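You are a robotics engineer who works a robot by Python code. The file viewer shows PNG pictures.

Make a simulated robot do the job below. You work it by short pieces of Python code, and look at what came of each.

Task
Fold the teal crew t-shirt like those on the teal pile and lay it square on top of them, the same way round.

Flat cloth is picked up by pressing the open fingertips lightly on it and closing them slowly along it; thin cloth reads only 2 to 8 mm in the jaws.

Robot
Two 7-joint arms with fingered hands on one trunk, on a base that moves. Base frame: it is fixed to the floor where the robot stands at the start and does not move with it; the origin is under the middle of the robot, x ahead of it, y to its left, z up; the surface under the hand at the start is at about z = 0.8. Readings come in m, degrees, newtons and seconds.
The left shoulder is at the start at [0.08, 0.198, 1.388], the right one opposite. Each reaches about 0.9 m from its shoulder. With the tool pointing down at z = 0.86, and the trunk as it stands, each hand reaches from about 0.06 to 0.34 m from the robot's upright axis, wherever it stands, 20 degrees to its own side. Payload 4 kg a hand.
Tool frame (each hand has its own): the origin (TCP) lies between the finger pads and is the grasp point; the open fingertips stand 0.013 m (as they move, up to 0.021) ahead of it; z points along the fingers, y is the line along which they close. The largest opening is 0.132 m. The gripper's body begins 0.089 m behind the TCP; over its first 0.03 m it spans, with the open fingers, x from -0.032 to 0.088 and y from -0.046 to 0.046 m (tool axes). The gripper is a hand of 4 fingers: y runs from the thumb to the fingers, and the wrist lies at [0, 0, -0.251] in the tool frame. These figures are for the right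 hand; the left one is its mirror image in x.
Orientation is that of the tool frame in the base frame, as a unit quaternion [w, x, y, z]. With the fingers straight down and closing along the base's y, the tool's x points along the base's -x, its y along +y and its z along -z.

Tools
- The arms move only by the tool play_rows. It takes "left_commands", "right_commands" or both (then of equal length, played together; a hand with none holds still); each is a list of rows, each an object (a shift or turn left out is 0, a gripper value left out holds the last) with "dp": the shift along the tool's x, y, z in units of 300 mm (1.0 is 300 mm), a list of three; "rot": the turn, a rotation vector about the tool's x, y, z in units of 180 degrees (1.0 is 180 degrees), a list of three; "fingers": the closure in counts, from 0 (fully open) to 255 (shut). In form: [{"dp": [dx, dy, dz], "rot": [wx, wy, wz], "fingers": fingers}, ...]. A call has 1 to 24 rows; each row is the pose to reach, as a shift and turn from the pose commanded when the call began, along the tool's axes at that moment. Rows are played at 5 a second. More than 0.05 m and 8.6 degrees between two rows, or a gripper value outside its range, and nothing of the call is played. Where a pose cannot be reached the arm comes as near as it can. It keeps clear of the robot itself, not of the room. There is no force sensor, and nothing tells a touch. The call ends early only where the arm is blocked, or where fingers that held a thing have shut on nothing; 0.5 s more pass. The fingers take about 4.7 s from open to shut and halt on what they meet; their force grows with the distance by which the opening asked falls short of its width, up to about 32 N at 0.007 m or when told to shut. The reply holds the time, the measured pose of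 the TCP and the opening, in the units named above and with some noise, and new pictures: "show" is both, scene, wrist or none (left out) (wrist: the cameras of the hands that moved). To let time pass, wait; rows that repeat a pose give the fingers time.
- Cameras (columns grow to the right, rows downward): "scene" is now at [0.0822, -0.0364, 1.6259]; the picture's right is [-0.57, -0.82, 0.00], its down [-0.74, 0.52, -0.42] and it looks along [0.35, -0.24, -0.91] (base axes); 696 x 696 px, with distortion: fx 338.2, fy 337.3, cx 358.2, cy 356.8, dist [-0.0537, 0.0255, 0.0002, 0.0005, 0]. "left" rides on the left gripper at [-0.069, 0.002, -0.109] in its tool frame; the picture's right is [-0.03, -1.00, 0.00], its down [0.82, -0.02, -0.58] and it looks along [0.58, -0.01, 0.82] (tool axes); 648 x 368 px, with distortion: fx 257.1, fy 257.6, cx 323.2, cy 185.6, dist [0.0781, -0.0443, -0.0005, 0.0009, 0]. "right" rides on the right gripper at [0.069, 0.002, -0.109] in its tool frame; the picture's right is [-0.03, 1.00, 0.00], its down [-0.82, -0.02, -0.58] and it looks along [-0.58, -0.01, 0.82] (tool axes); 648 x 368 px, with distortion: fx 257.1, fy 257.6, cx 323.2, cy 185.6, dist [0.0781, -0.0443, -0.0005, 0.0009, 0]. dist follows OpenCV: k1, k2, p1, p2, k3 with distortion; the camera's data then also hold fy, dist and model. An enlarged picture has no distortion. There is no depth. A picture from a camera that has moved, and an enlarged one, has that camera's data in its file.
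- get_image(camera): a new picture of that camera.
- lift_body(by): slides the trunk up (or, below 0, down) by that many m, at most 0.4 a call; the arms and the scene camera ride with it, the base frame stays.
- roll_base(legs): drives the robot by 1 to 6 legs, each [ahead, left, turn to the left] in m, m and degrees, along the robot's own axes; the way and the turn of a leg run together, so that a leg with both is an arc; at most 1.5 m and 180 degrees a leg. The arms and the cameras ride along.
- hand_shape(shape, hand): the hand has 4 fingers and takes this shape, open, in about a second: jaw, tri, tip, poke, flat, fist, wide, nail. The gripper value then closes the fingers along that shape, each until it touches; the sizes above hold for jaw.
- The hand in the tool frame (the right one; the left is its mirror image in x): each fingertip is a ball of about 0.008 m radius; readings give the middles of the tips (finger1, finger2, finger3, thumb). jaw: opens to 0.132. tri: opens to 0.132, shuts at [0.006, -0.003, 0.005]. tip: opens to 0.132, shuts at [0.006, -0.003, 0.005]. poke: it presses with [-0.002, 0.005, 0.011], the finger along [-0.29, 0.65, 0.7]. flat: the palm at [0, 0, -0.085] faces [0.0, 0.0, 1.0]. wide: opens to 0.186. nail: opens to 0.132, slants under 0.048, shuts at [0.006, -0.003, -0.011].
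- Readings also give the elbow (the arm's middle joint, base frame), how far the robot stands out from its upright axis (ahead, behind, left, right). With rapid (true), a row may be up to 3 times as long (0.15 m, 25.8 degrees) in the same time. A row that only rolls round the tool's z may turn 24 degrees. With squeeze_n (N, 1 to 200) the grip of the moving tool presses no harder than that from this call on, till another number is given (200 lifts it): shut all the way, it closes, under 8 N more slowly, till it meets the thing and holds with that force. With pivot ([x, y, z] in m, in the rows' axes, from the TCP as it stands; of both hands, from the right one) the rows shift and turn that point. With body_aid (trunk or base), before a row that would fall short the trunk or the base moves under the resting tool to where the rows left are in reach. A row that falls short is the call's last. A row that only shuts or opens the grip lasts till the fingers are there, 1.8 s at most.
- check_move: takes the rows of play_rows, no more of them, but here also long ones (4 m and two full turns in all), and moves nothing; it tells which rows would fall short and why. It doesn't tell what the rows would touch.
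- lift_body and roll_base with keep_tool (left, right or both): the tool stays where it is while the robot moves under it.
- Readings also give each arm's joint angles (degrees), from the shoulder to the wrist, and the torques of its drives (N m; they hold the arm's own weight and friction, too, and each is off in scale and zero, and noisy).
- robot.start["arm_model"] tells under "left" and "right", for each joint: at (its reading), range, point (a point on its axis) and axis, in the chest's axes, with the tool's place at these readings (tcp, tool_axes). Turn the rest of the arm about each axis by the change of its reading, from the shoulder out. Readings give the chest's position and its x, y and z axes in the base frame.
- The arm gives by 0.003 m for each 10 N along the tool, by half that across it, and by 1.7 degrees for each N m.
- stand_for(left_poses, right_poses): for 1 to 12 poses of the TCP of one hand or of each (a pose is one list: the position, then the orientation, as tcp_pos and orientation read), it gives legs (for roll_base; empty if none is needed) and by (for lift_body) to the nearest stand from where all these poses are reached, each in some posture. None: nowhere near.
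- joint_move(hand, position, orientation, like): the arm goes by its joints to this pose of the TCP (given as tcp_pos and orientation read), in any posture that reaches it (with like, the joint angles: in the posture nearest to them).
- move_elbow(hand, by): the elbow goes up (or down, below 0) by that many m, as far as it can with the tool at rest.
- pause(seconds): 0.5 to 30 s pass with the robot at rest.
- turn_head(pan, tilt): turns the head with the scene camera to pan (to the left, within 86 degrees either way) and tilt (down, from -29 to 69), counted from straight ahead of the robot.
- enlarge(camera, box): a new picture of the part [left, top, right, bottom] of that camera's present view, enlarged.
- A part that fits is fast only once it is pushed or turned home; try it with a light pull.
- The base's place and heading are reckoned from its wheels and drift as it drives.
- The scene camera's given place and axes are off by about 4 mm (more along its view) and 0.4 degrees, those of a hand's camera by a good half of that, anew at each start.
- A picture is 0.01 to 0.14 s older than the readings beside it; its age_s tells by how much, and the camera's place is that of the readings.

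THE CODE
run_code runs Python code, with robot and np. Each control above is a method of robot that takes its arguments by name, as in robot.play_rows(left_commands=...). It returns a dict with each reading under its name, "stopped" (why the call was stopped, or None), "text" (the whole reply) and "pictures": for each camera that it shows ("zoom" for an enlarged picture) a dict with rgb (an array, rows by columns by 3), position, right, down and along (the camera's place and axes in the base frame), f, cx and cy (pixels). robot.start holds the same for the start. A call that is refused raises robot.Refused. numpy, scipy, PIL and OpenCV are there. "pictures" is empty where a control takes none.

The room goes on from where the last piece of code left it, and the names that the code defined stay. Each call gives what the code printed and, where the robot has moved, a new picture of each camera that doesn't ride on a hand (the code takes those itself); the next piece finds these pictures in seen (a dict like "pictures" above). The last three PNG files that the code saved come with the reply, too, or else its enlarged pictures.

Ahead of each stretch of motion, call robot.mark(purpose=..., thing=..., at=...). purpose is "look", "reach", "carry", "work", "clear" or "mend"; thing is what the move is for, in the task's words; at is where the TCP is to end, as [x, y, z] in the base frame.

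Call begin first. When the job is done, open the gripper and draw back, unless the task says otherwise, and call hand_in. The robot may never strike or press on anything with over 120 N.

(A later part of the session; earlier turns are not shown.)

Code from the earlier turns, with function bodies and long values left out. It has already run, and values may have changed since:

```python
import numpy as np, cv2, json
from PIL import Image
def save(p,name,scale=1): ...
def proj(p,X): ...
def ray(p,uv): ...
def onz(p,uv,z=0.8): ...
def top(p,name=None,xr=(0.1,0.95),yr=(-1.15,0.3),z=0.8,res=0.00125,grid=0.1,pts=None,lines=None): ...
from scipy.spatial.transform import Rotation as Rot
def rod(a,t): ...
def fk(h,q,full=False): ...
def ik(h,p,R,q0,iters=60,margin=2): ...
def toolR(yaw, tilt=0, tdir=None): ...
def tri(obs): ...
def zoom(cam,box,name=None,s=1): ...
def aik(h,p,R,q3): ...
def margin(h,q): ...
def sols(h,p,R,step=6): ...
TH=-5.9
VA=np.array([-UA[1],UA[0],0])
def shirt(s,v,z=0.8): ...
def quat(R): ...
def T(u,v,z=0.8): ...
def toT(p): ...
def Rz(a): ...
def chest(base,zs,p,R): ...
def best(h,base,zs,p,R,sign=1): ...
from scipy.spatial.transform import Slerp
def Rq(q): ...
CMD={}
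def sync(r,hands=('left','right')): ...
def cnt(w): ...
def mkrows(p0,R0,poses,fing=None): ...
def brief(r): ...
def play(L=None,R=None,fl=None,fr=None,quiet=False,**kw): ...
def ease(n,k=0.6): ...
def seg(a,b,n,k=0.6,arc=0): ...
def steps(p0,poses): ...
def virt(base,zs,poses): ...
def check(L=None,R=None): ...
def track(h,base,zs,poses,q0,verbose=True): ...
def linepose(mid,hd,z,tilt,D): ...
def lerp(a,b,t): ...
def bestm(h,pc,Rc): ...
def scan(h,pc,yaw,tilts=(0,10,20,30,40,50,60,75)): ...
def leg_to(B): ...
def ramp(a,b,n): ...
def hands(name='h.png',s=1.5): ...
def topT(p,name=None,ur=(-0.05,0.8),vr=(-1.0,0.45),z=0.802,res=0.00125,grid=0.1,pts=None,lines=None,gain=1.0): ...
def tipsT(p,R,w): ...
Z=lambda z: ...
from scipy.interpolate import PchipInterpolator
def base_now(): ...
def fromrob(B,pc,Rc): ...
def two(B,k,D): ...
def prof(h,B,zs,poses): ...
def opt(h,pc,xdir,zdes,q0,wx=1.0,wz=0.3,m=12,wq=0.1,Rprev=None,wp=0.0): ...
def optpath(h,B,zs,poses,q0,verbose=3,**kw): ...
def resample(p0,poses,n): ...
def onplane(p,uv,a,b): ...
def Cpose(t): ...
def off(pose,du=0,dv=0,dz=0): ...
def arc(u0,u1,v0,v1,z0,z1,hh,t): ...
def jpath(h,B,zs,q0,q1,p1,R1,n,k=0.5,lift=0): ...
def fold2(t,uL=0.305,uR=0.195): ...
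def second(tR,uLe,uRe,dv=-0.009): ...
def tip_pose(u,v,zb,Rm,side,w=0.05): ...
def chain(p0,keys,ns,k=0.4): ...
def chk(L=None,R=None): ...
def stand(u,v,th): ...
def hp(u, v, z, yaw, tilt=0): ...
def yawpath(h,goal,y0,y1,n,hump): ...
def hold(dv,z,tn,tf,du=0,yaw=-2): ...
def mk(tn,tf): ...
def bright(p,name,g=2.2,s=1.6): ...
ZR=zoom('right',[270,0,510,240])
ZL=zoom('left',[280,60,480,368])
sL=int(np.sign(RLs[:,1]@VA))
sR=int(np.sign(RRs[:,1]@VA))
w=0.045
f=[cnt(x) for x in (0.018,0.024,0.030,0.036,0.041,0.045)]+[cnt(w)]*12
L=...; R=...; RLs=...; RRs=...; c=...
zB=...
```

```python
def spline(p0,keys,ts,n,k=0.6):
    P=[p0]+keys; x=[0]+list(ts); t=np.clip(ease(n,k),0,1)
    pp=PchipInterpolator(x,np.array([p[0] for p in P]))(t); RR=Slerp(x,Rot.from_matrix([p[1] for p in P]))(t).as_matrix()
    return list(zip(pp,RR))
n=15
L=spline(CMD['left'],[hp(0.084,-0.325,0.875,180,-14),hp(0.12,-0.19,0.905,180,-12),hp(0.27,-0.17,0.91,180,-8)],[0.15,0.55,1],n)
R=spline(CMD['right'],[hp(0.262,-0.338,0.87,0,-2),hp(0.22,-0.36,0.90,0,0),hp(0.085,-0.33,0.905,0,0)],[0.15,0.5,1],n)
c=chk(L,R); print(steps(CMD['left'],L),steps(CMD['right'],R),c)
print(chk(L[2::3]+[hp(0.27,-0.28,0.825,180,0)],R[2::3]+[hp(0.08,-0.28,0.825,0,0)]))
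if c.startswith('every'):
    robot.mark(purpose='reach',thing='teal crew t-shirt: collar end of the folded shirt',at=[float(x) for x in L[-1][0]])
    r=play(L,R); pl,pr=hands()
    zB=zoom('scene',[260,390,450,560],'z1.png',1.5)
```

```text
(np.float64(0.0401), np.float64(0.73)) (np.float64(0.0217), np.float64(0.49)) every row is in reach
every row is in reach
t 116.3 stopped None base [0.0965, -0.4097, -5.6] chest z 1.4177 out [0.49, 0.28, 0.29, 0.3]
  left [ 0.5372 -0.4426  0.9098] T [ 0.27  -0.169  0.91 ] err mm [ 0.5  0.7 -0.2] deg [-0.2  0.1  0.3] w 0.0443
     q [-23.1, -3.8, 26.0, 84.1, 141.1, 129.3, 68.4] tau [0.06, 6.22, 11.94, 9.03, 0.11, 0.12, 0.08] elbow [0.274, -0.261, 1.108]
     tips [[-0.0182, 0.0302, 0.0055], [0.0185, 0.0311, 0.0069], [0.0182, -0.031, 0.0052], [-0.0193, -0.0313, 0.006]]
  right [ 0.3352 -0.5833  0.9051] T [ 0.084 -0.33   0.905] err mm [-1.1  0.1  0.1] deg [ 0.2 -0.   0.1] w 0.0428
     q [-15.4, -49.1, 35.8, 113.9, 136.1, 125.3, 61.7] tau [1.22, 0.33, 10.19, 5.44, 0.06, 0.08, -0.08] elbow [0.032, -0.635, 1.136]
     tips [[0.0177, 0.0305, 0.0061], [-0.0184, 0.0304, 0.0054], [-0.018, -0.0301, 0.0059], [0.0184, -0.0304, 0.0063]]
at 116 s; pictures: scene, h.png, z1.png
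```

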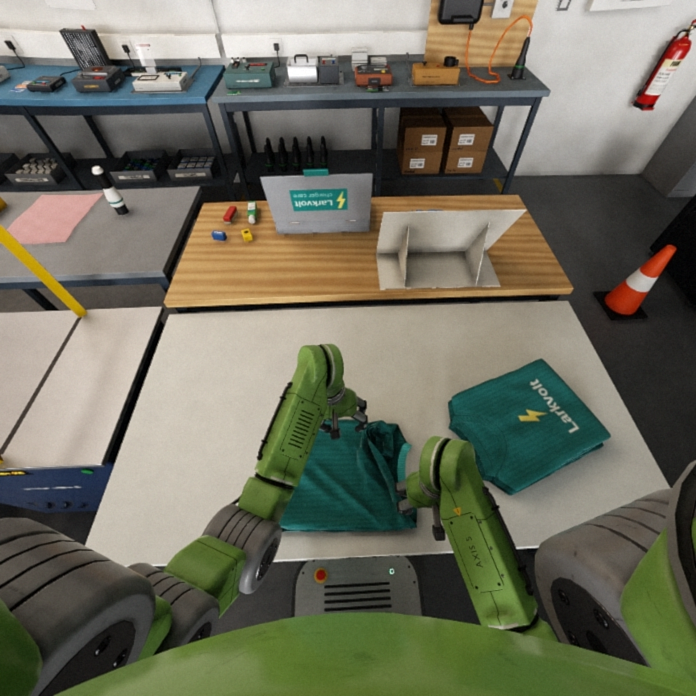

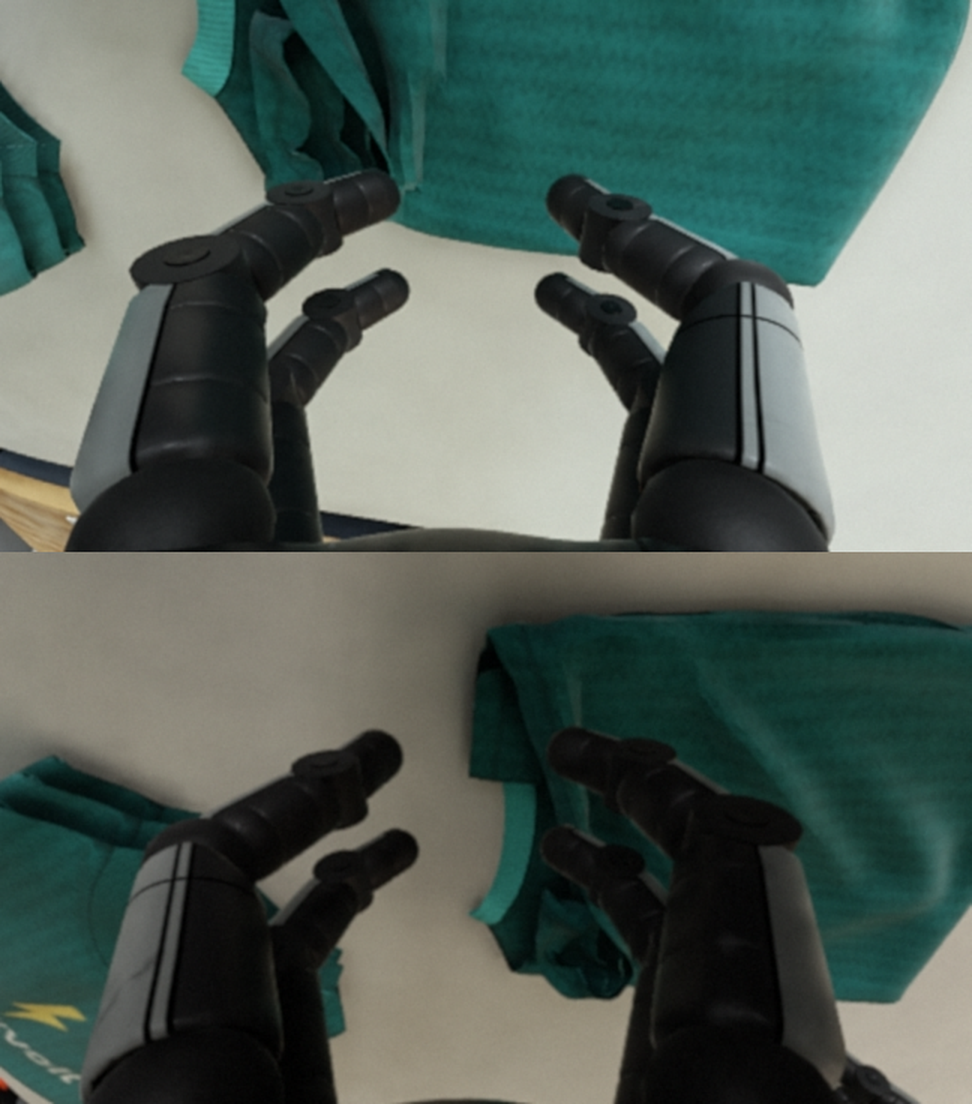

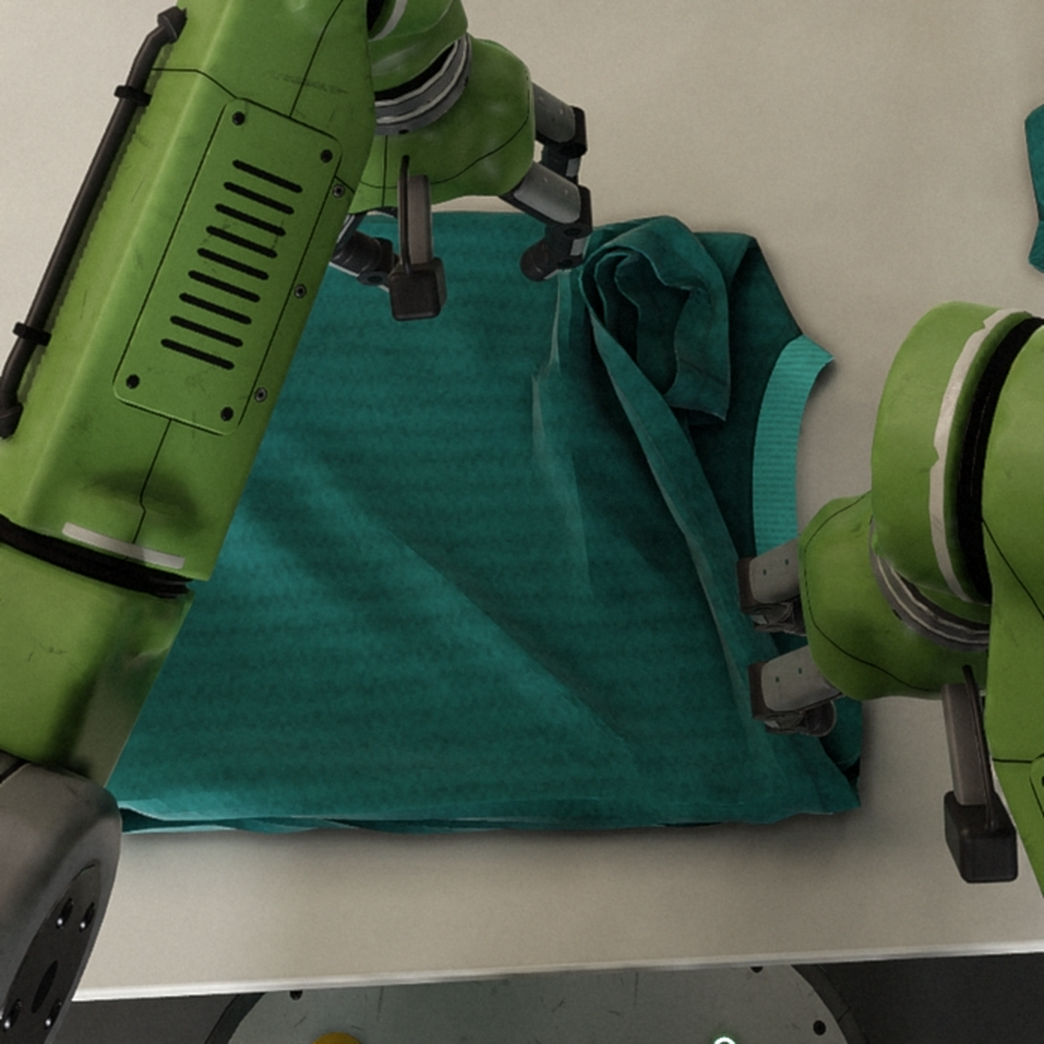

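```python
ZS=zoom('scene',[350,408,420,478]); bright(ZS,'z1.png',1.6,1.4)
ZL=zoom('left',[100,0,330,170]); bright(ZL,'z2.png',1.8,1.7)
ZR=zoom('right',[300,170,470,320]); bright(ZR,'z3.png',3.0,1.7)
```

```text
at 116 s; pictures: z1.png, z2.png, z3.png
```

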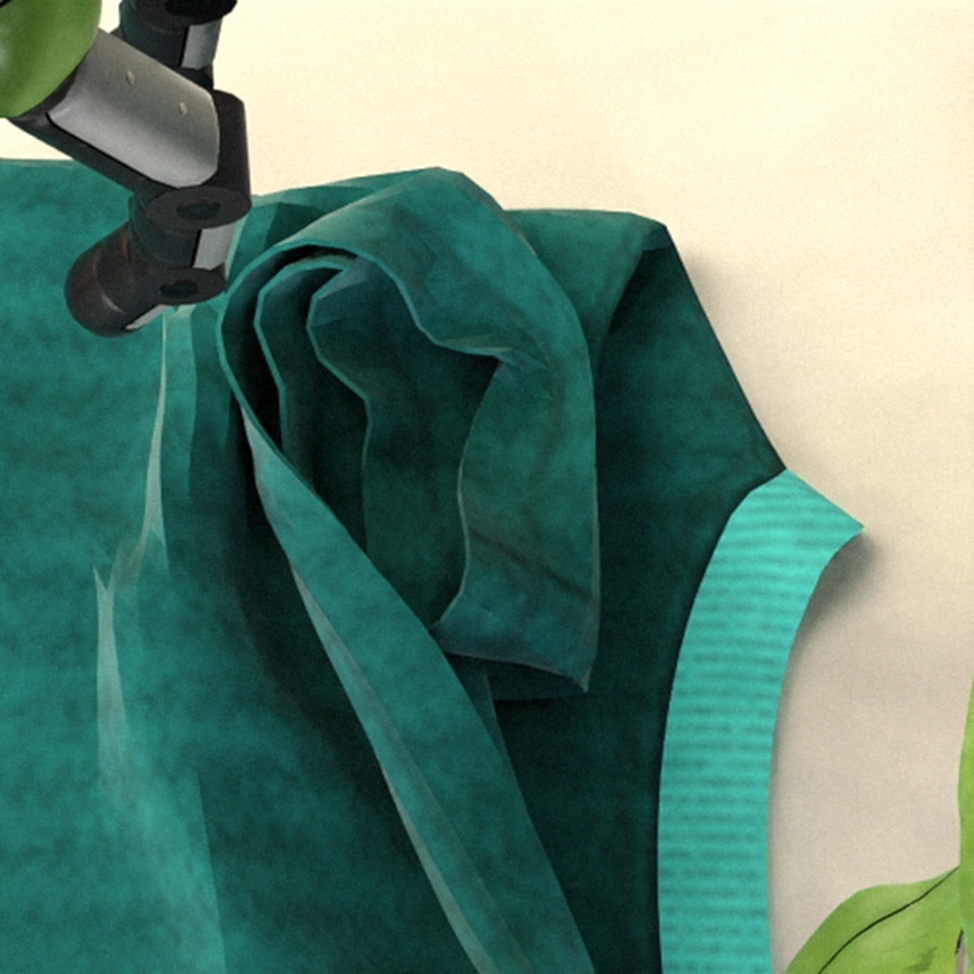

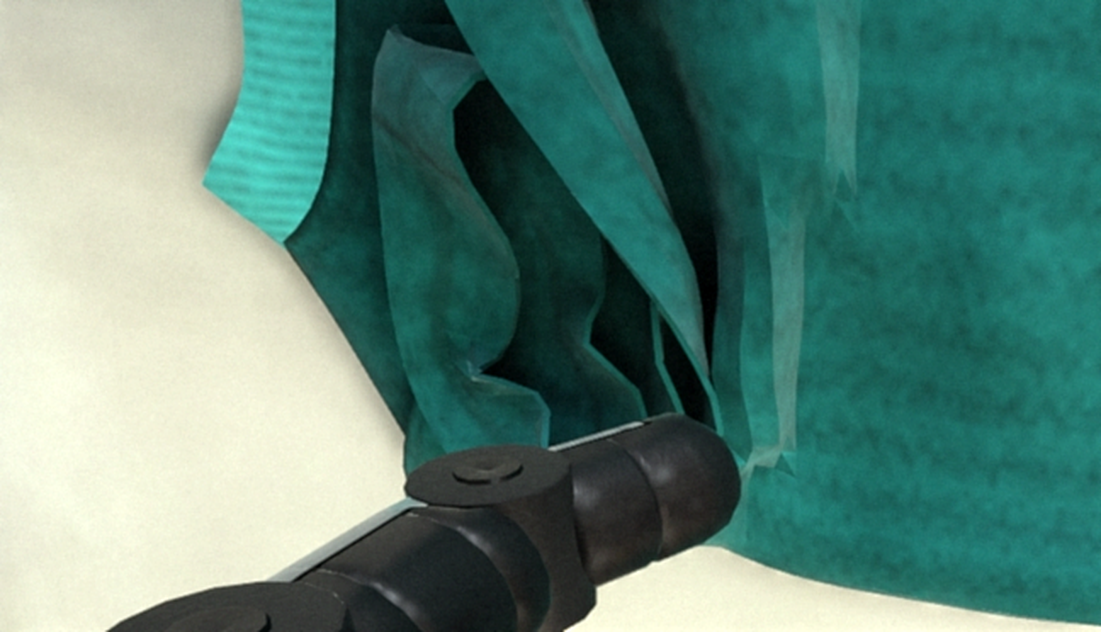

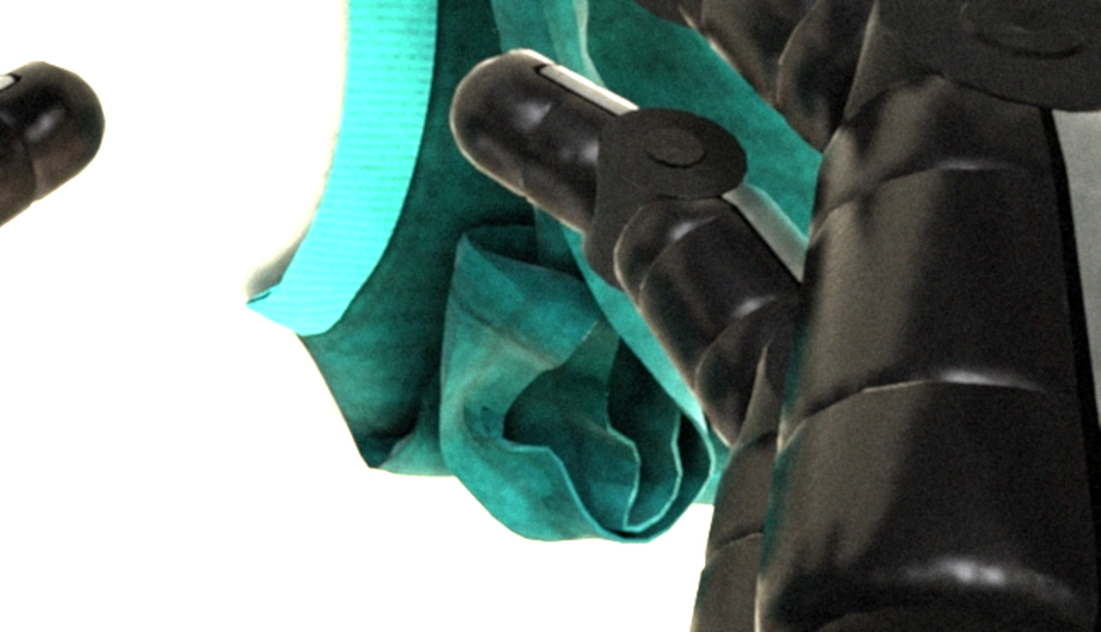

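```python
def t3(name,s=None,l=None,r=None):
    obs=[]
    if s: obs.append((ZS,np.array(s)/1.4))
    if l: obs.append((ZL,np.array(l)/1.7))
    if r: obs.append((ZR,np.array(r)/1.7))
    X,e=tri(obs); print(name,toT(X).round(4),e)
t3('collar tip',(863,526),(204,184),(247,301)); t3('collar tip LR',None,(204,184),(247,301))
t3('neck point',(786,468),(286,243),(300,336)); t3('neck LR',None,(286,243),(300,336))
t3('flap apex corner',(588,690),(392,30),(463,236)); t3('  LR',None,(392,30),(463,236))
t3('flap hem kink',(500,355),(472,372),(503,442)); t3('  LR',None,(472,372),(503,442))
t3('layer2 kink',(366,399),(587,343),(608,425)); t3('  LR',None,(587,343),(608,425))
t3('mouth top',(325,248),None,(630,541))
t3('mouth inner',(352,262),None,(627,529))
t3('shoulder corner',(664,226),None,(370,468))
t3('wrinkle',(168,318),(775,455),None)
t3('wrinkle2',(97,570),(850,195),None)
topT(ZS,'t1.png',ur=(0.16,0.35),vr=(-0.36,-0.15),z=0.83,res=0.00025,grid=0.02,gain=1.6);
```

```text
collar tip [ 0.2414 -0.3443  0.8078] [0.0041, 0.0022, 0.0025]
collar tip LR [ 0.2397 -0.3462  0.8073] [0.0004, 0.0004]
neck point [ 0.2531 -0.3303  0.8088] [0.0038, 0.0025, 0.0018]
neck LR [ 0.2511 -0.3314  0.8087] [0.0007, 0.0007]
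flap apex corner [ 0.2118 -0.2882  0.8138] [0.0036, 0.0018, 0.0022]
  LR [ 0.2107 -0.2902  0.8134] [0.0001, 0.0001]
flap hem kink [ 0.2694 -0.2765  0.8327] [0.0043, 0.0027, 0.0021]
  LR [ 0.2675 -0.2785  0.8327] [0.0, 0.0]
layer2 kink [ 0.2618 -0.2502  0.8335] [0.004, 0.0028, 0.0017]
  LR [ 0.2598 -0.2521  0.8337] [0.0, 0.0]
mouth top [ 0.2907 -0.2428  0.8463] [0.0024, 0.0024]
mouth inner [ 0.2867 -0.2459  0.8463] [0.0004, 0.0004]
shoulder corner [ 0.3055 -0.311   0.8132] [0.0011, 0.0011]
wrinkle [ 0.2733 -0.2102  0.8517] [0.0013, 0.0013]
wrinkle2 [ 0.2284 -0.1949  0.8495] [0.0002, 0.0002]
at 116 s; pictures: t1.png
```

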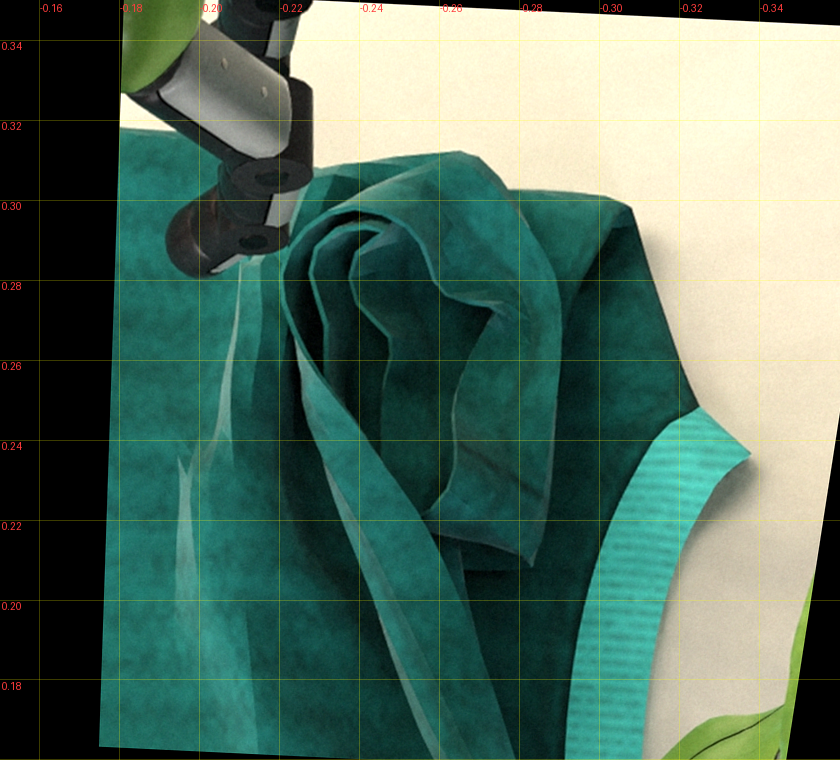

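```python
RLs=hp(0,0,0,180,-13)[1]
L=chain(CMD['left'],[tip_pose(0.281,-0.155,0.835,RLs,sL,w),tip_pose(0.281,-0.175,0.820,RLs,sL,w)],[4,2])
L+=spline(L[-1],[tip_pose(0.280,-0.245,0.8165,RLs,sL,w),tip_pose(0.277,-0.30,0.815,RLs,sL,w)],[0.56,1],13,0.3)
c=chk(L,None); print(steps(CMD['left'],L),c)
if c.startswith('every'):
    robot.mark(purpose='mend',thing='teal crew t-shirt: stroke the far hem corner flat',at=[float(x) for x in L[-1][0]])
    r=play(L,None); pl,pr=hands()
    zB=zoom('scene',[260,390,450,560],'z1.png',1.5)
```

```text
(np.float64(0.0167), np.float64(1.44)) every row is in reach
t 121.1 stopped None base [0.0965, -0.4097, -5.6] chest z 1.4177 out [0.49, 0.28, 0.29, 0.3]
  left [ 0.5271 -0.6017  0.8347] T [ 0.277 -0.329  0.835] err mm [-0.3  0.1 -0. ] deg [0.1 0.1 0.1] w 0.0433
     q [-38.6, 18.3, 8.9, 61.2, 161.1, 96.4, 98.2] tau [0.35, 9.32, 11.73, 8.99, 0.4, 0.1, 0.03] elbow [0.315, -0.333, 1.125]
     tips [[-0.0182, 0.0302, 0.0055], [0.0185, 0.0311, 0.0069], [0.0182, -0.031, 0.0052], [-0.0193, -0.0302, 0.0062]]
  right [ 0.3355 -0.5836  0.905 ] T [ 0.084 -0.33   0.905] err mm [-0.8 -0.2 -0. ] deg [0.2 0.1 0.1] w 0.0428
     q [-15.3, -49.0, 35.9, 113.8, 136.1, 125.4, 61.5] tau [0.72, -0.02, 9.74, 5.76, 0.02, 0.01, -0.06] elbow [0.032, -0.635, 1.136]
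     tips [[0.0177, 0.0305, 0.0061], [-0.0184, 0.0304, 0.0054], [-0.018, -0.0301, 0.0059], [0.0184, -0.0304, 0.0063]]
at 121 s; pictures: scene, h.png, z1.png
```

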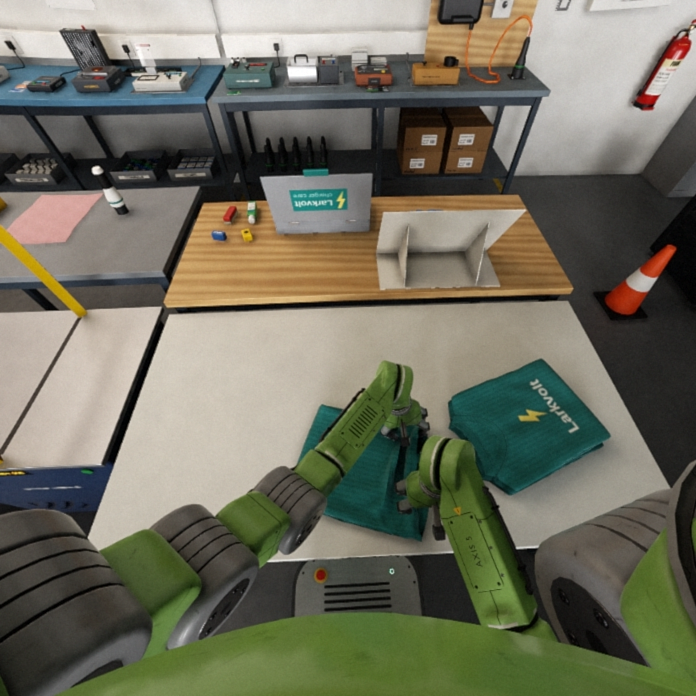

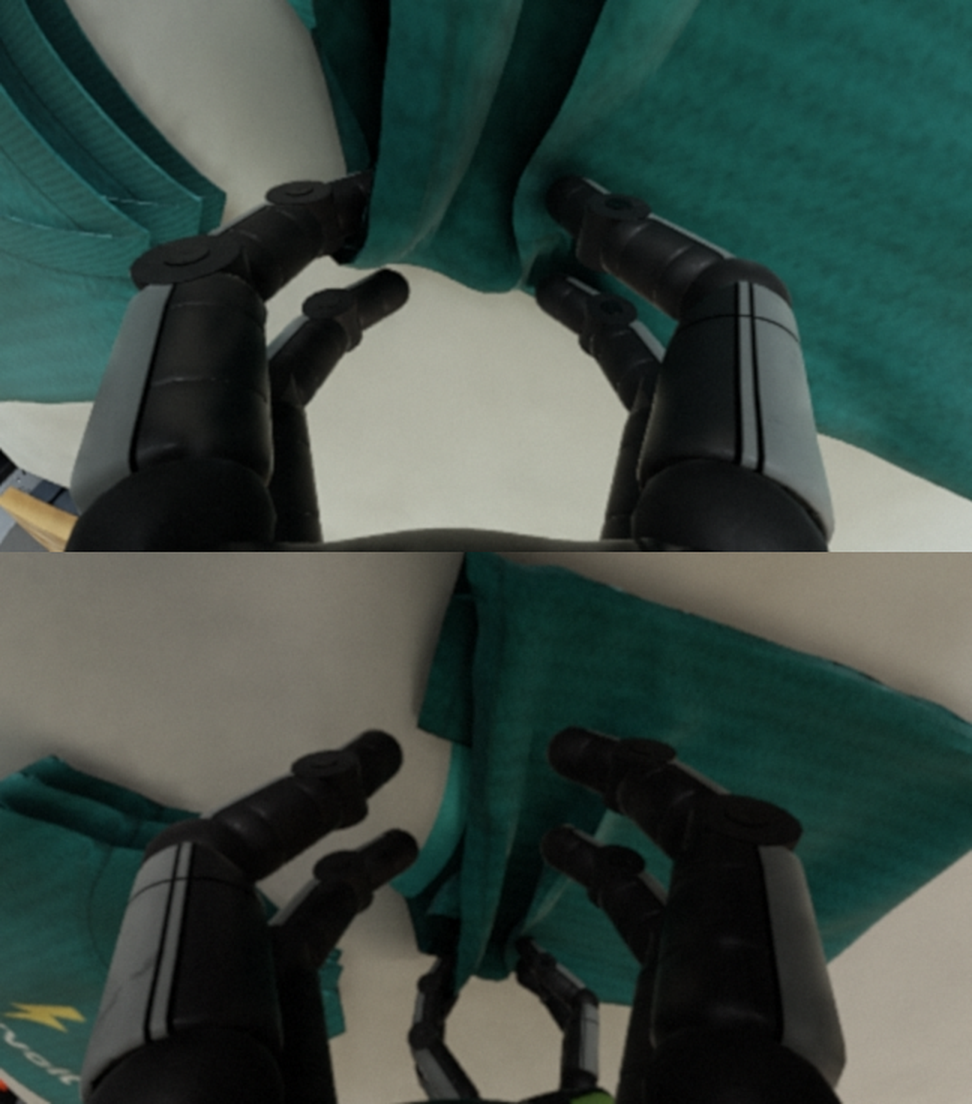

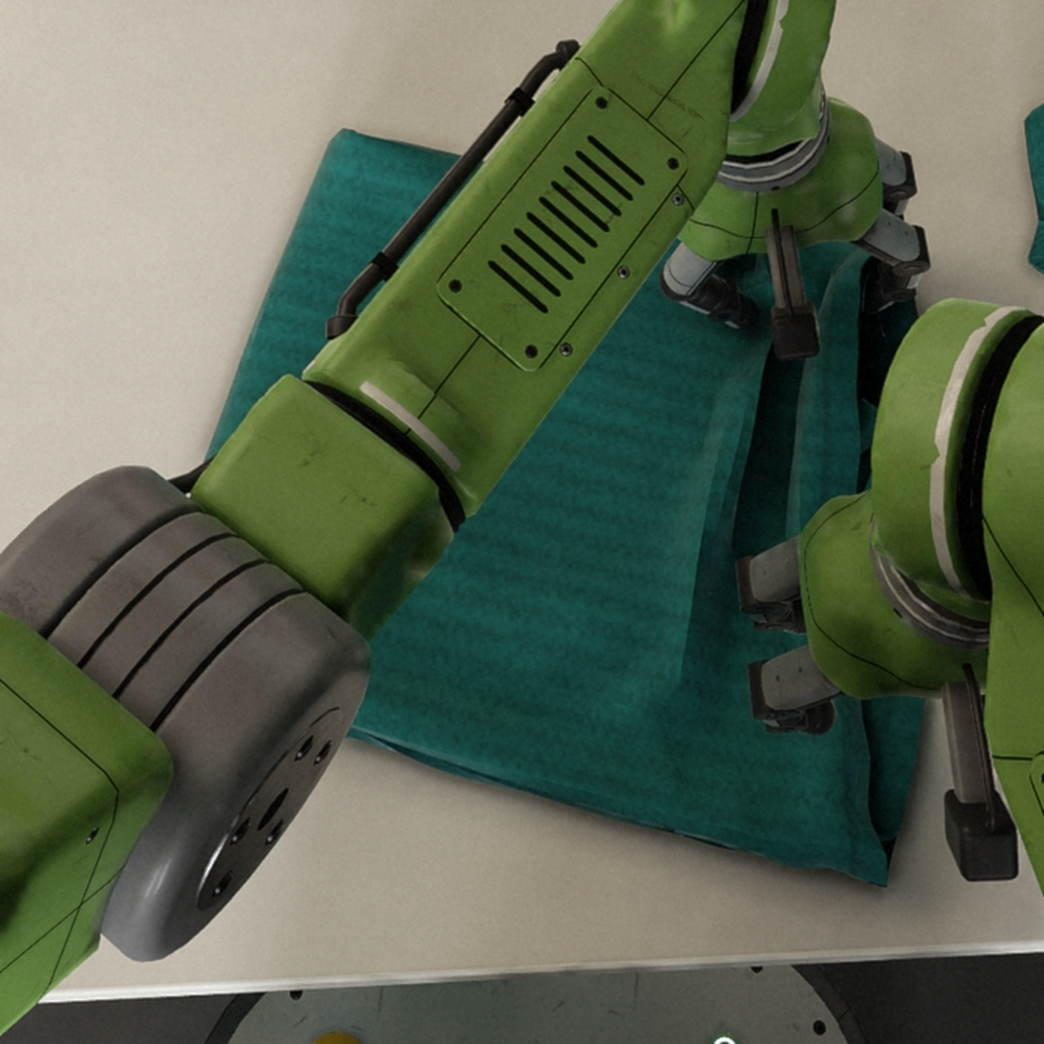

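```python
L=spline(CMD['left'],[off(CMD['left'],0,0.006,0.03),hp(0.275,-0.29,0.92,172,-6)],[0.35,1],7)
c=chk(L,None); print(c)
if c.startswith('every'):
    robot.mark(purpose='mend',thing='teal crew t-shirt: lift off the far hem corner',at=[float(x) for x in L[-1][0]])
    r=play(L,None); pl,pr=hands()
    zB=zoom('scene',[285,385,455,555],'z1.png',1.5)
    a=topT(pl,None,(0.15,0.42),(-0.5,-0.05),z=0.82,res=0.0005,grid=0.05,gain=1.3)
    b=topT(pr,None,(-0.02,0.3),(-0.5,-0.05),z=0.82,res=0.0005,grid=0.05,gain=2.2)
    Image.fromarray(np.vstack([np.array(a),np.array(b)])).save('t1.png')
```

```text
every row is in reach
t 122.8 stopped None base [0.0965, -0.4097, -5.6] chest z 1.4177 out [0.5, 0.28, 0.29, 0.3]
  left [ 0.53   -0.5622  0.92  ] T [ 0.276 -0.289  0.92 ] err mm [0.6 1.  0. ] deg [ 0.1 -0.2  0.2] w 0.045
     q [-37.7, 11.2, 22.6, 70.0, 141.0, 125.4, 76.6] tau [0.08, 9.34, 12.34, 8.7, 0.06, 0.2, 0.04] elbow [0.313, -0.327, 1.133]
     tips [[-0.0182, 0.0302, 0.0055], [0.0185, 0.0311, 0.0069], [0.0182, -0.031, 0.0052], [-0.0179, -0.0301, 0.0043]]
  right [ 0.3355 -0.5835  0.9051] T [ 0.084 -0.33   0.905] err mm [-0.8 -0.1  0.1] deg [0.2 0.1 0.1] w 0.0428
     q [-15.3, -49.0, 35.9, 113.8, 136.1, 125.4, 61.4] tau [0.58, -0.01, 9.91, 5.84, 0.02, -0.01, -0.03] elbow [0.032, -0.635, 1.136]
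     tips [[0.0177, 0.0305, 0.0061], [-0.0184, 0.0304, 0.0054], [-0.018, -0.0301, 0.0059], [0.0184, -0.0304, 0.0063]]
at 123 s; pictures: scene, h.png, z1.png, t1.png
```

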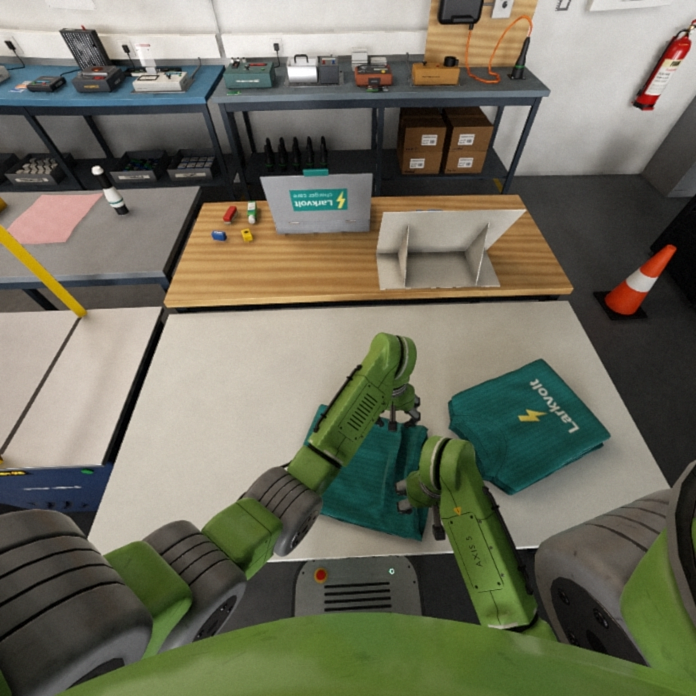

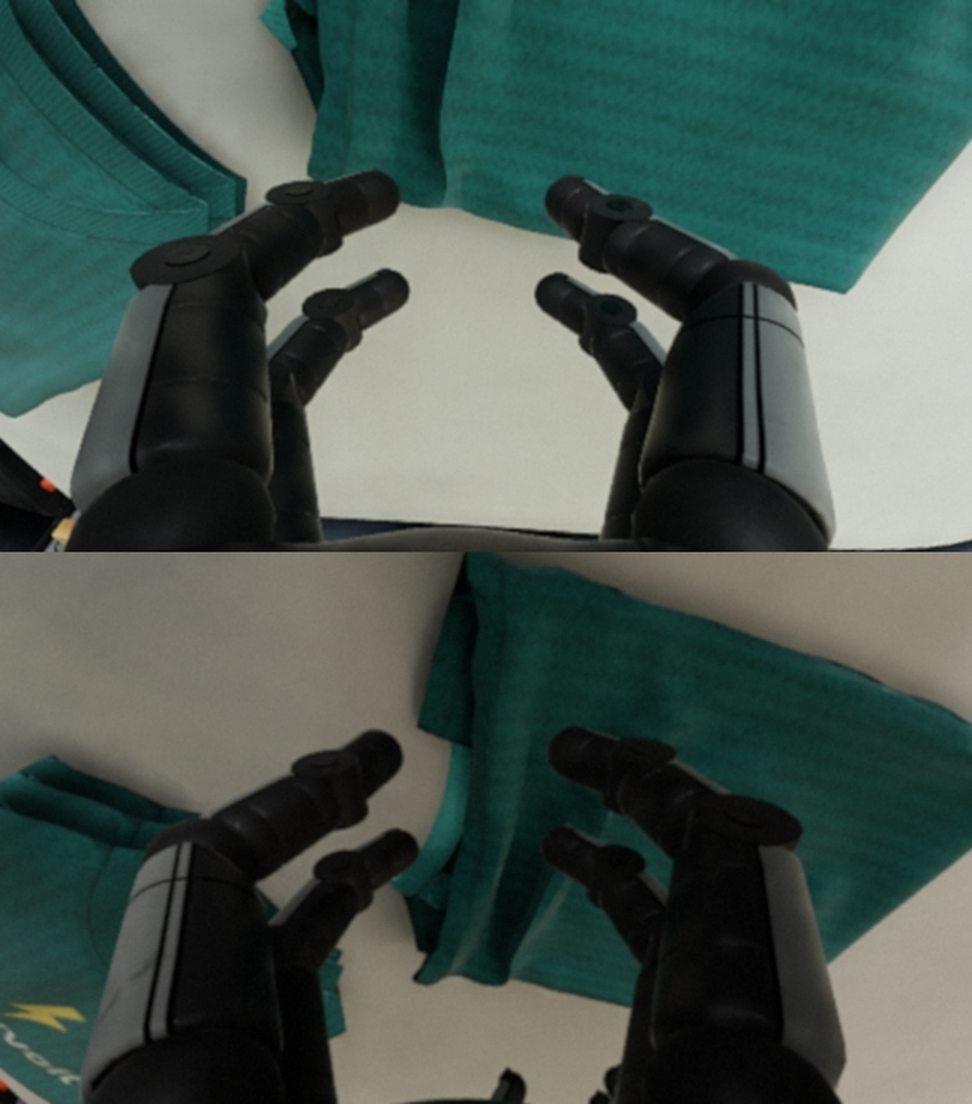

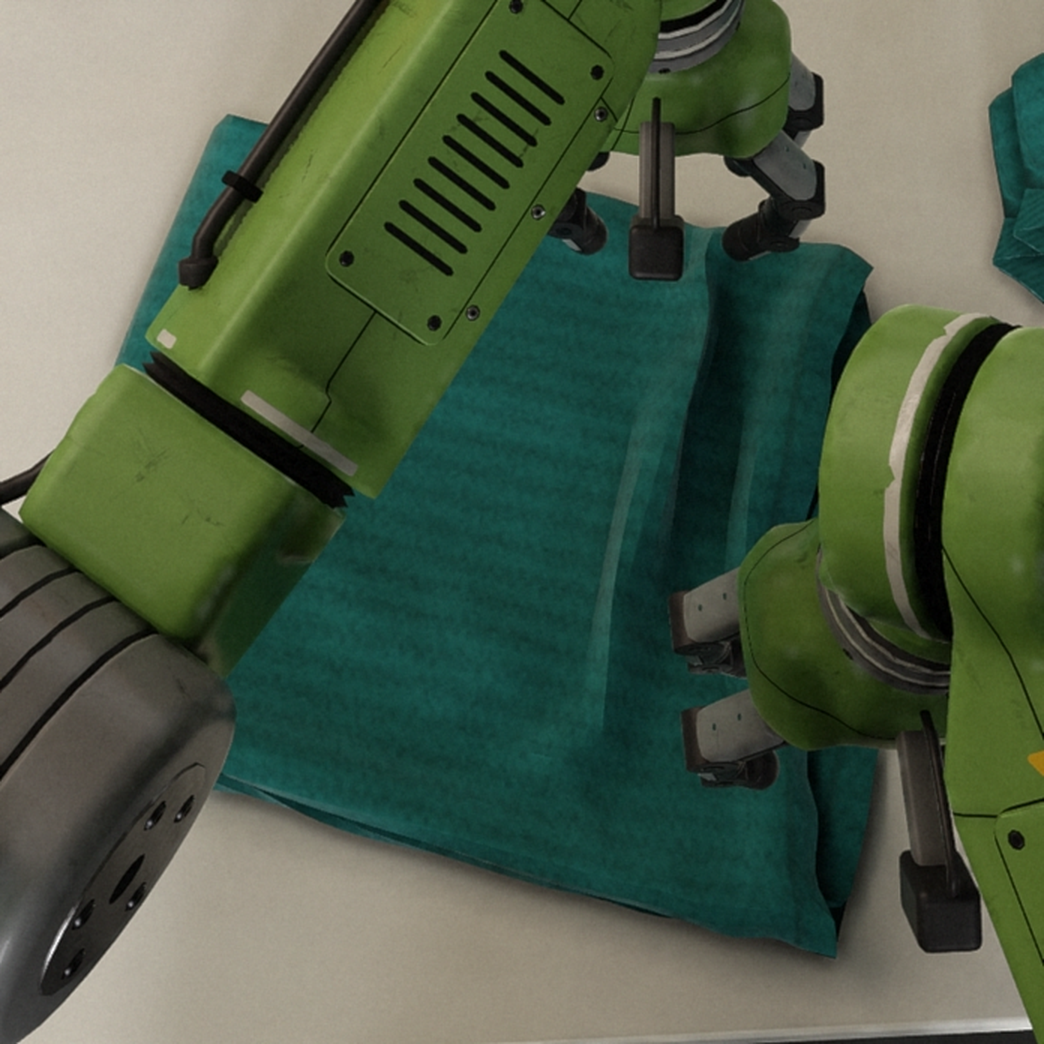

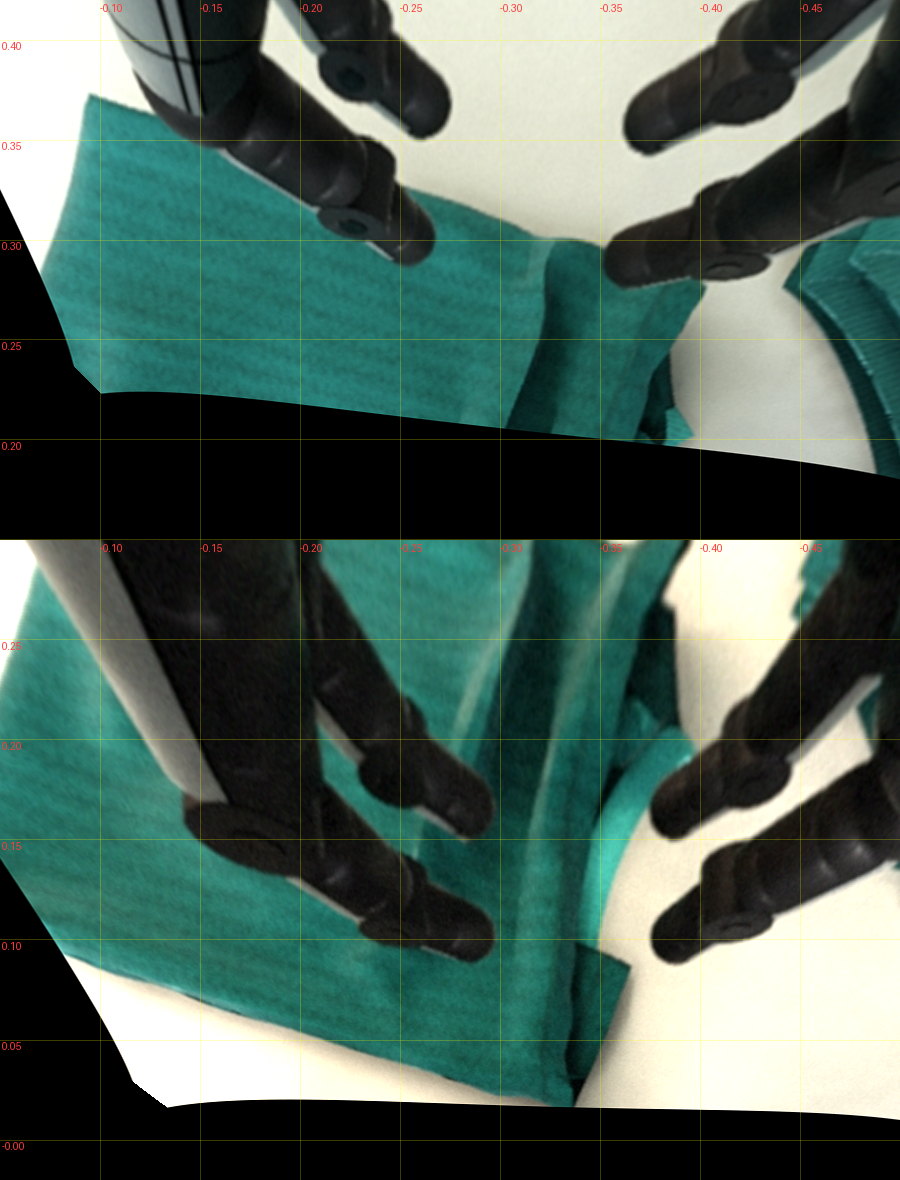

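```python
def pair(c,hd,z,tF,tN,D=0.19):
    """left=far, right=near on a line of table heading hd through c; tilt>0: fingers point to the line's left"""
    a=np.array([np.cos(np.radians(hd)),np.sin(np.radians(hd))]); c=np.array(c)
    return ((T(*(c+a*D/2),z),toolR(TH+hd+180,tF,TH+hd+90)),(T(*(c-a*D/2),z),toolR(TH+hd,tN,TH+hd+90)))
B,zs=base_now()
for st in [(-0.15,0.0,0),(-0.15,0.06,0),(-0.15,0.0,-20),(-0.15,0.06,-20),(-0.13,0.0,-30),(-0.13,0.06,-30),(-0.17,0.1,-20)]:
    Bv=stand(*st)
    PP=[pair((0.232,-0.075),-17,0.88,-11,-8),pair((0.232,-0.075),-17,0.82,-11,-8)]
    print(st,chk(virt(Bv,zs,[p[0] for p in PP]),virt(Bv,zs,[p[1] for p in PP]))[:200])
```

```text
(-0.15, 0.0, 0) right hand would fall short: row 1, 2 (row 1: the arm would meet the other arm; short by 0.02 m and 3.0 degrees; no clear posture reaches the last pose from here; it does with the base 0.1 m ahead and
(-0.15, 0.06, 0) right hand would fall short: row 1, 2 (row 1: the arm would meet the other arm; short by 0.004 m and 1.0 degrees; another posture of the arm reaches the last pose; with body_aid the robot looks for a 
(-0.15, 0.0, -20) right hand would fall short: row 1, 2 (row 1: the arm would meet the other arm; short by 0.017 m and 1.0 degrees; no clear posture reaches the last pose from here; it does with the base -0.071 m ahead
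(-0.15, 0.06, -20) right hand would fall short: row 2 (row 2: the arm would meet the other arm; short by 0.035 m and 0.0 degrees; no clear posture reaches the last pose from here; it does with the base 0.071 m ahead and
(-0.13, 0.0, -30) right hand would fall short: row 1, 2 (row 1: the arm would meet the other arm; short by 0.013 m and 1.0 degrees; no clear posture reaches the last pose from here; it does with the base -0.071 m ahead
(-0.13, 0.06, -30) every row is in reach
(-0.17, 0.1, -20) every row is in reach
at 123 s; pictures: scene
```

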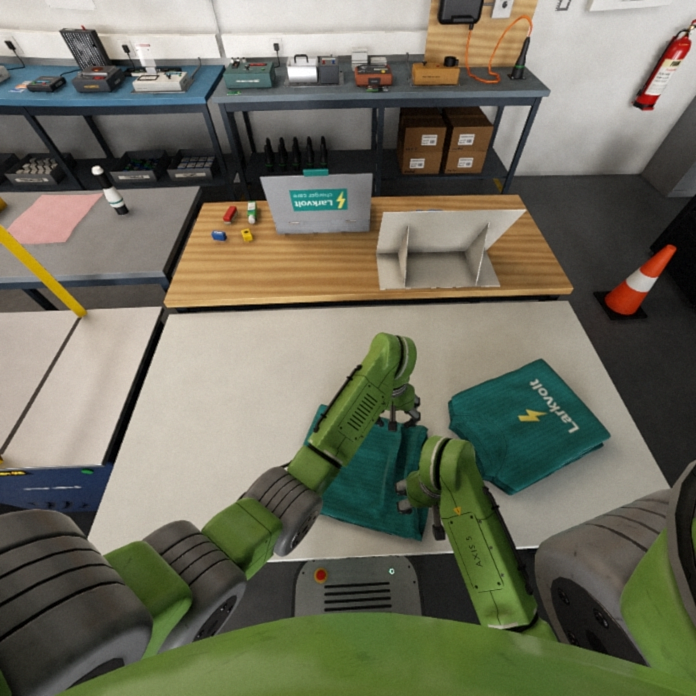

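```python
S3=stand(-0.15,0.12,-22)
aP=np.array([0.358,-0.934]); nP=np.array([0.934,0.358]); cEnd=np.array([0.346,-0.793])
S4b=stand(-0.13,-0.585,-22); u4=np.array([-0.13,-0.585])-0.13*aP; S4a=stand(*u4,-22)
def remap(Bfrom,Bto,pp):
    return tuple(fromrob(Bto,*chest(Bfrom,0,*p)) for p in pp)
def seq(tFh,tNh,tFe,tNe):
    top_=pair(cEnd-0.365*aP,21,1.22,tFh,tNh)
    c3=toT(sum(p[0] for p in remap(S4a,S3,top_))/2)[:2]
    A=[pair((0.232,-0.075),-17,0.88,-11,-8),pair((0.232,-0.075),-17,0.82,-11,-8)]
    for t,z in [(0.15,0.9),(0.4,1.0),(0.7,1.12),(1,1.22)]:
        A.append(pair(lerp((0.232,-0.075),c3,t),-17+38*t,z,-11+(tFh+11)*t,-8+(tNh+8)*t))
    Bq=[pair(cEnd-0.30*aP,21,1.15,tFh*0.85,tNh*0.85),pair(cEnd-0.235*aP,21,1.08,tFh*0.6,tNh*0.7)]
    C=[pair(cEnd-0.075*aP,21,1.0,tFh*0.3,tNh*0.5),pair(cEnd-0.035*aP,21,0.94,tFe*0.5,tNe),pair(cEnd,21,0.885,tFe,tNe),pair(cEnd+0.03*aP,21,0.92,tFe,tNe)]
    Lk=virt(S3,zs,[p[0] for p in A])+virt(S4a,zs,[p[0] for p in Bq])+virt(S4b,zs,[p[0] for p in C])
    Rk=virt(S3,zs,[p[1] for p in A])+virt(S4a,zs,[p[1] for p in Bq])+virt(S4b,zs,[p[1] for p in C])
    return Lk,Rk,c3
for a in [(-40,50,0,10),(-25,50,0,10),(-55,60,0,10),(30,60,5,15),(45,70,5,15),(-40,70,0,15)]:
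    Lk,Rk,c3=seq(*a); print(a,c3.round(2),chk(Lk,Rk)[:420])
```

```text
(-40, 50, 0, 10) [0.24 0.13] right hand would fall short: row 6, 7, 8 (row 6: joint 3, 6 at its end (1 is at the shoulder); short by 0.101 m and 19.0 degrees; no clear posture reaches the last pose from here; it does with the base 0.071 m ahead and 0.071 to the left; it does with the tool turned by [12.0, 9.0, 0.0] degrees about the base axes; with body_aid the robot looks for a place from which the rows are in reach)
(-25, 50, 0, 10) [0.24 0.13] left hand would fall short: row 6, 7 (row 6: joint 3, 6 at its end (1 is at the shoulder); short by 0.071 m and 6.0 degrees; another posture of the arm reaches the last pose; with body_aid the robot looks for a place from which the rows are in reach) | right hand would fall short: row 6, 7, 8 (row 6: joint 3, 6 at its end (1 is at the shoulder); short by 0.101 m and 19.0 degrees; no clear posture reaches the last pos
(-55, 60, 0, 10) [0.24 0.13] left hand would fall short: row 6, 7 (row 6: joint 5, 6 at its end (1 is at the shoulder); short by 0.043 m and 7.0 degrees; another posture of the arm reaches the last pose; with body_aid the robot looks for a place from which the rows are in reach) | right hand would fall short: row 6, 7, 8 (row 6: joint 3, 6 at its end (1 is at the shoulder); short by 0.086 m and 19.0 degrees; no clear posture reaches the last pos
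(30, 60, 5, 15) [0.24 0.13] left hand would fall short: row 5, 6, 7, 8 (row 5: joint 3, 6 at its end (1 is at the shoulder); short by 0.041 m and 5.0 degrees; another posture of the arm reaches the last pose; with body_aid the robot looks for a place from which the rows are in reach) | right hand would fall short: row 6, 7, 8 (row 6: joint 3, 6 at its end (1 is at the shoulder); short by 0.086 m and 19.0 degrees; no clear posture reaches the la
(45, 70, 5, 15) [0.24 0.13] left hand would fall short: row 5, 6, 7, 8 (row 5: joint 3, 6 at its end (1 is at the shoulder); short by 0.041 m and 6.0 degrees; another posture of the arm reaches the last pose; with body_aid the robot looks for a place from which the rows are in reach) | right hand would fall short: row 6, 7, 8 (row 6: joint 3, 5, 6 at its end (1 is at the shoulder); short by 0.082 m and 20.0 degrees; no clear posture reaches the
(-40, 70, 0, 15) [0.24 0.13] right hand would fall short: row 6, 7, 8 (row 6: joint 3, 5, 6 at its end (1 is at the shoulder); short by 0.082 m and 20.0 degrees; no clear posture reaches the last pose from here; it does with the base 0.071 m ahead and 0.071 to the left; it does with the tool turned by [2.0, 15.0, 3.0] degrees about the base axes; with body_aid the robot looks for a place from which the rows are in reach)
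at 123 s; pictures: scene
```

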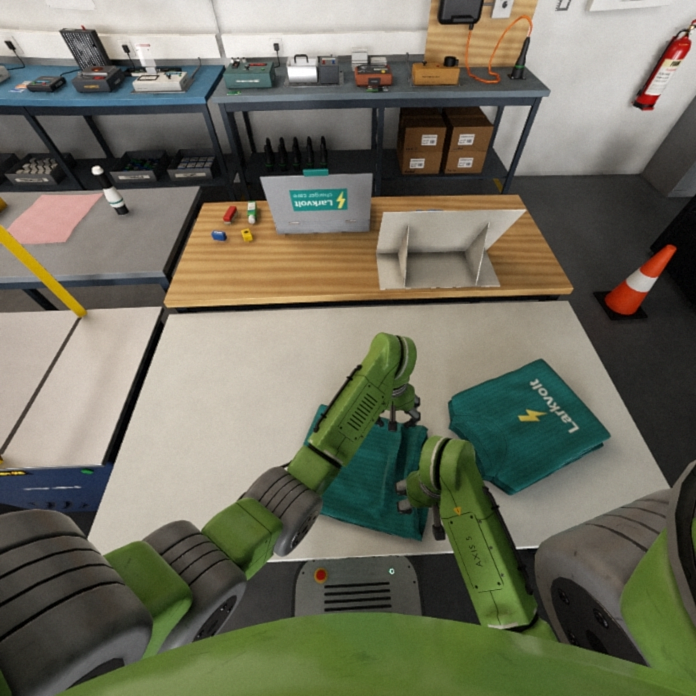

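```python
def bm(h,pc,Rc,j7=None):
    s=[q for q in sols(h,pc,Rc,step=10) if q[5]>0]
    return int(max([margin(h,q) for q in s])) if s else -1
tilts=(-70,-55,-40,-25,-10,5,20,35,50,65)
print(tilts)
for hd in (20,45):
  for cx in (0.42,0.5,0.58):
    for cy in (-0.1,0.05,0.2):
        a=np.array([np.cos(np.radians(hd)),np.sin(np.radians(hd)),0]); c=np.array([cx,cy,-0.205])
        print(hd,cx,cy,'L',[bm('left',c+a*0.095,toolR(hd+180,t,hd+90)) for t in tilts],'R',[bm('right',c-a*0.095,toolR(hd,t,hd+90)) for t in tilts])
```

```text
(-70, -55, -40, -25, -10, 5, 20, 35, 50, 65)
20 0.42 -0.1 L [14, -1, 11, 10, 6, -1, -1, -1, -1, -1] R [-1, -1, -1, -1, -1, -1, -1, -1, -1, -1]
20 0.42 0.05 L [14, -1, 6, -1, -1, -1, -1, -1, -1, -1] R [-1, -1, -1, -1, -1, -1, -1, -1, -1, -1]
20 0.42 0.2 L [3, -1, -1, -1, -1, -1, -1, -1, -1, -1] R [-1, -1, -1, -1, -1, -1, -1, 8, -1, 8]
20 0.5 -0.1 L [18, -1, 8, 18, 12, 9, 7, -1, -1, -1] R [-1, -1, -1, -1, -1, -1, -1, -1, -1, -1]
20 0.5 0.05 L [16, -1, 6, 12, 5, -1, -1, -1, -1, -1] R [-1, -1, -1, -1, -1, -1, -1, -1, -1, -1]
20 0.5 0.2 L [8, -1, 6, 9, 5, -1, -1, -1, -1, -1] R [-1, -1, -1, -1, -1, -1, 2, 9, -1, 8]
20 0.58 -0.1 L [21, 4, -1, 18, 26, -1, -1, -1, -1, -1] R [9, -1, -1, -1, -1, -1, -1, -1, -1, -1]
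20 0.58 0.05 L [19, 2, 1, 15, 19, 8, -1, -1, -1, -1] R [-1, -1, -1, -1, -1, -1, -1, -1, -1, -1]
20 0.58 0.2 L [12, -1, 6, 16, 13, 6, 10, -1, -1, -1] R [-1, -1, -1, -1, -1, 6, 9, 8, -1, 8]
45 0.42 -0.1 L [2, 6, 22, 9, -1, -1, -1, -1, -1, -1] R [12, 3, -1, -1, -1, -1, -1, -1, -1, -1]
45 0.42 0.05 L [14, -1, 11, -1, -1, -1, -1, -1, -1, -1] R [-1, -1, -1, -1, -1, -1, -1, -1, -1, -1]
45 0.42 0.2 L [13, -1, 5, -1, -1, -1, -1, -1, -1, -1] R [-1, -1, -1, -1, -1, -1, -1, -1, -1, -1]
45 0.5 -0.1 L [4, -1, 21, 19, 12, -1, -1, -1, -1, -1] R [33, 19, 0, -1, -1, -1, -1, -1, -1, -1]
45 0.5 0.05 L [13, -1, 12, 9, -1, -1, -1, -1, -1, -1] R [15, 3, -1, -1, -1, -1, -1, -1, -1, -1]
45 0.5 0.2 L [16, -1, 7, 9, -1, -1, -1, -1, -1, -1] R [6, 5, 4, -1, -1, -1, -1, 0, -1, -1]
45 0.58 -0.1 L [9, -1, 12, 23, 23, 11, -1, -1, -1, -1] R [45, 29, 11, -1, -1, -1, -1, -1, -1, -1]
45 0.58 0.05 L [15, -1, 10, 19, 15, 8, 2, -1, -1, -1] R [29, 19, 9, -1, -1, -1, -1, -1, -1, -1]
45 0.58 0.2 L [19, 1, 6, 16, 10, 2, -1, -1, -1, -1] R [22, 19, 11, 9, 3, 5, -1, 0, -1, -1]
at 123 s; pictures: none, as the robot has not moved
```

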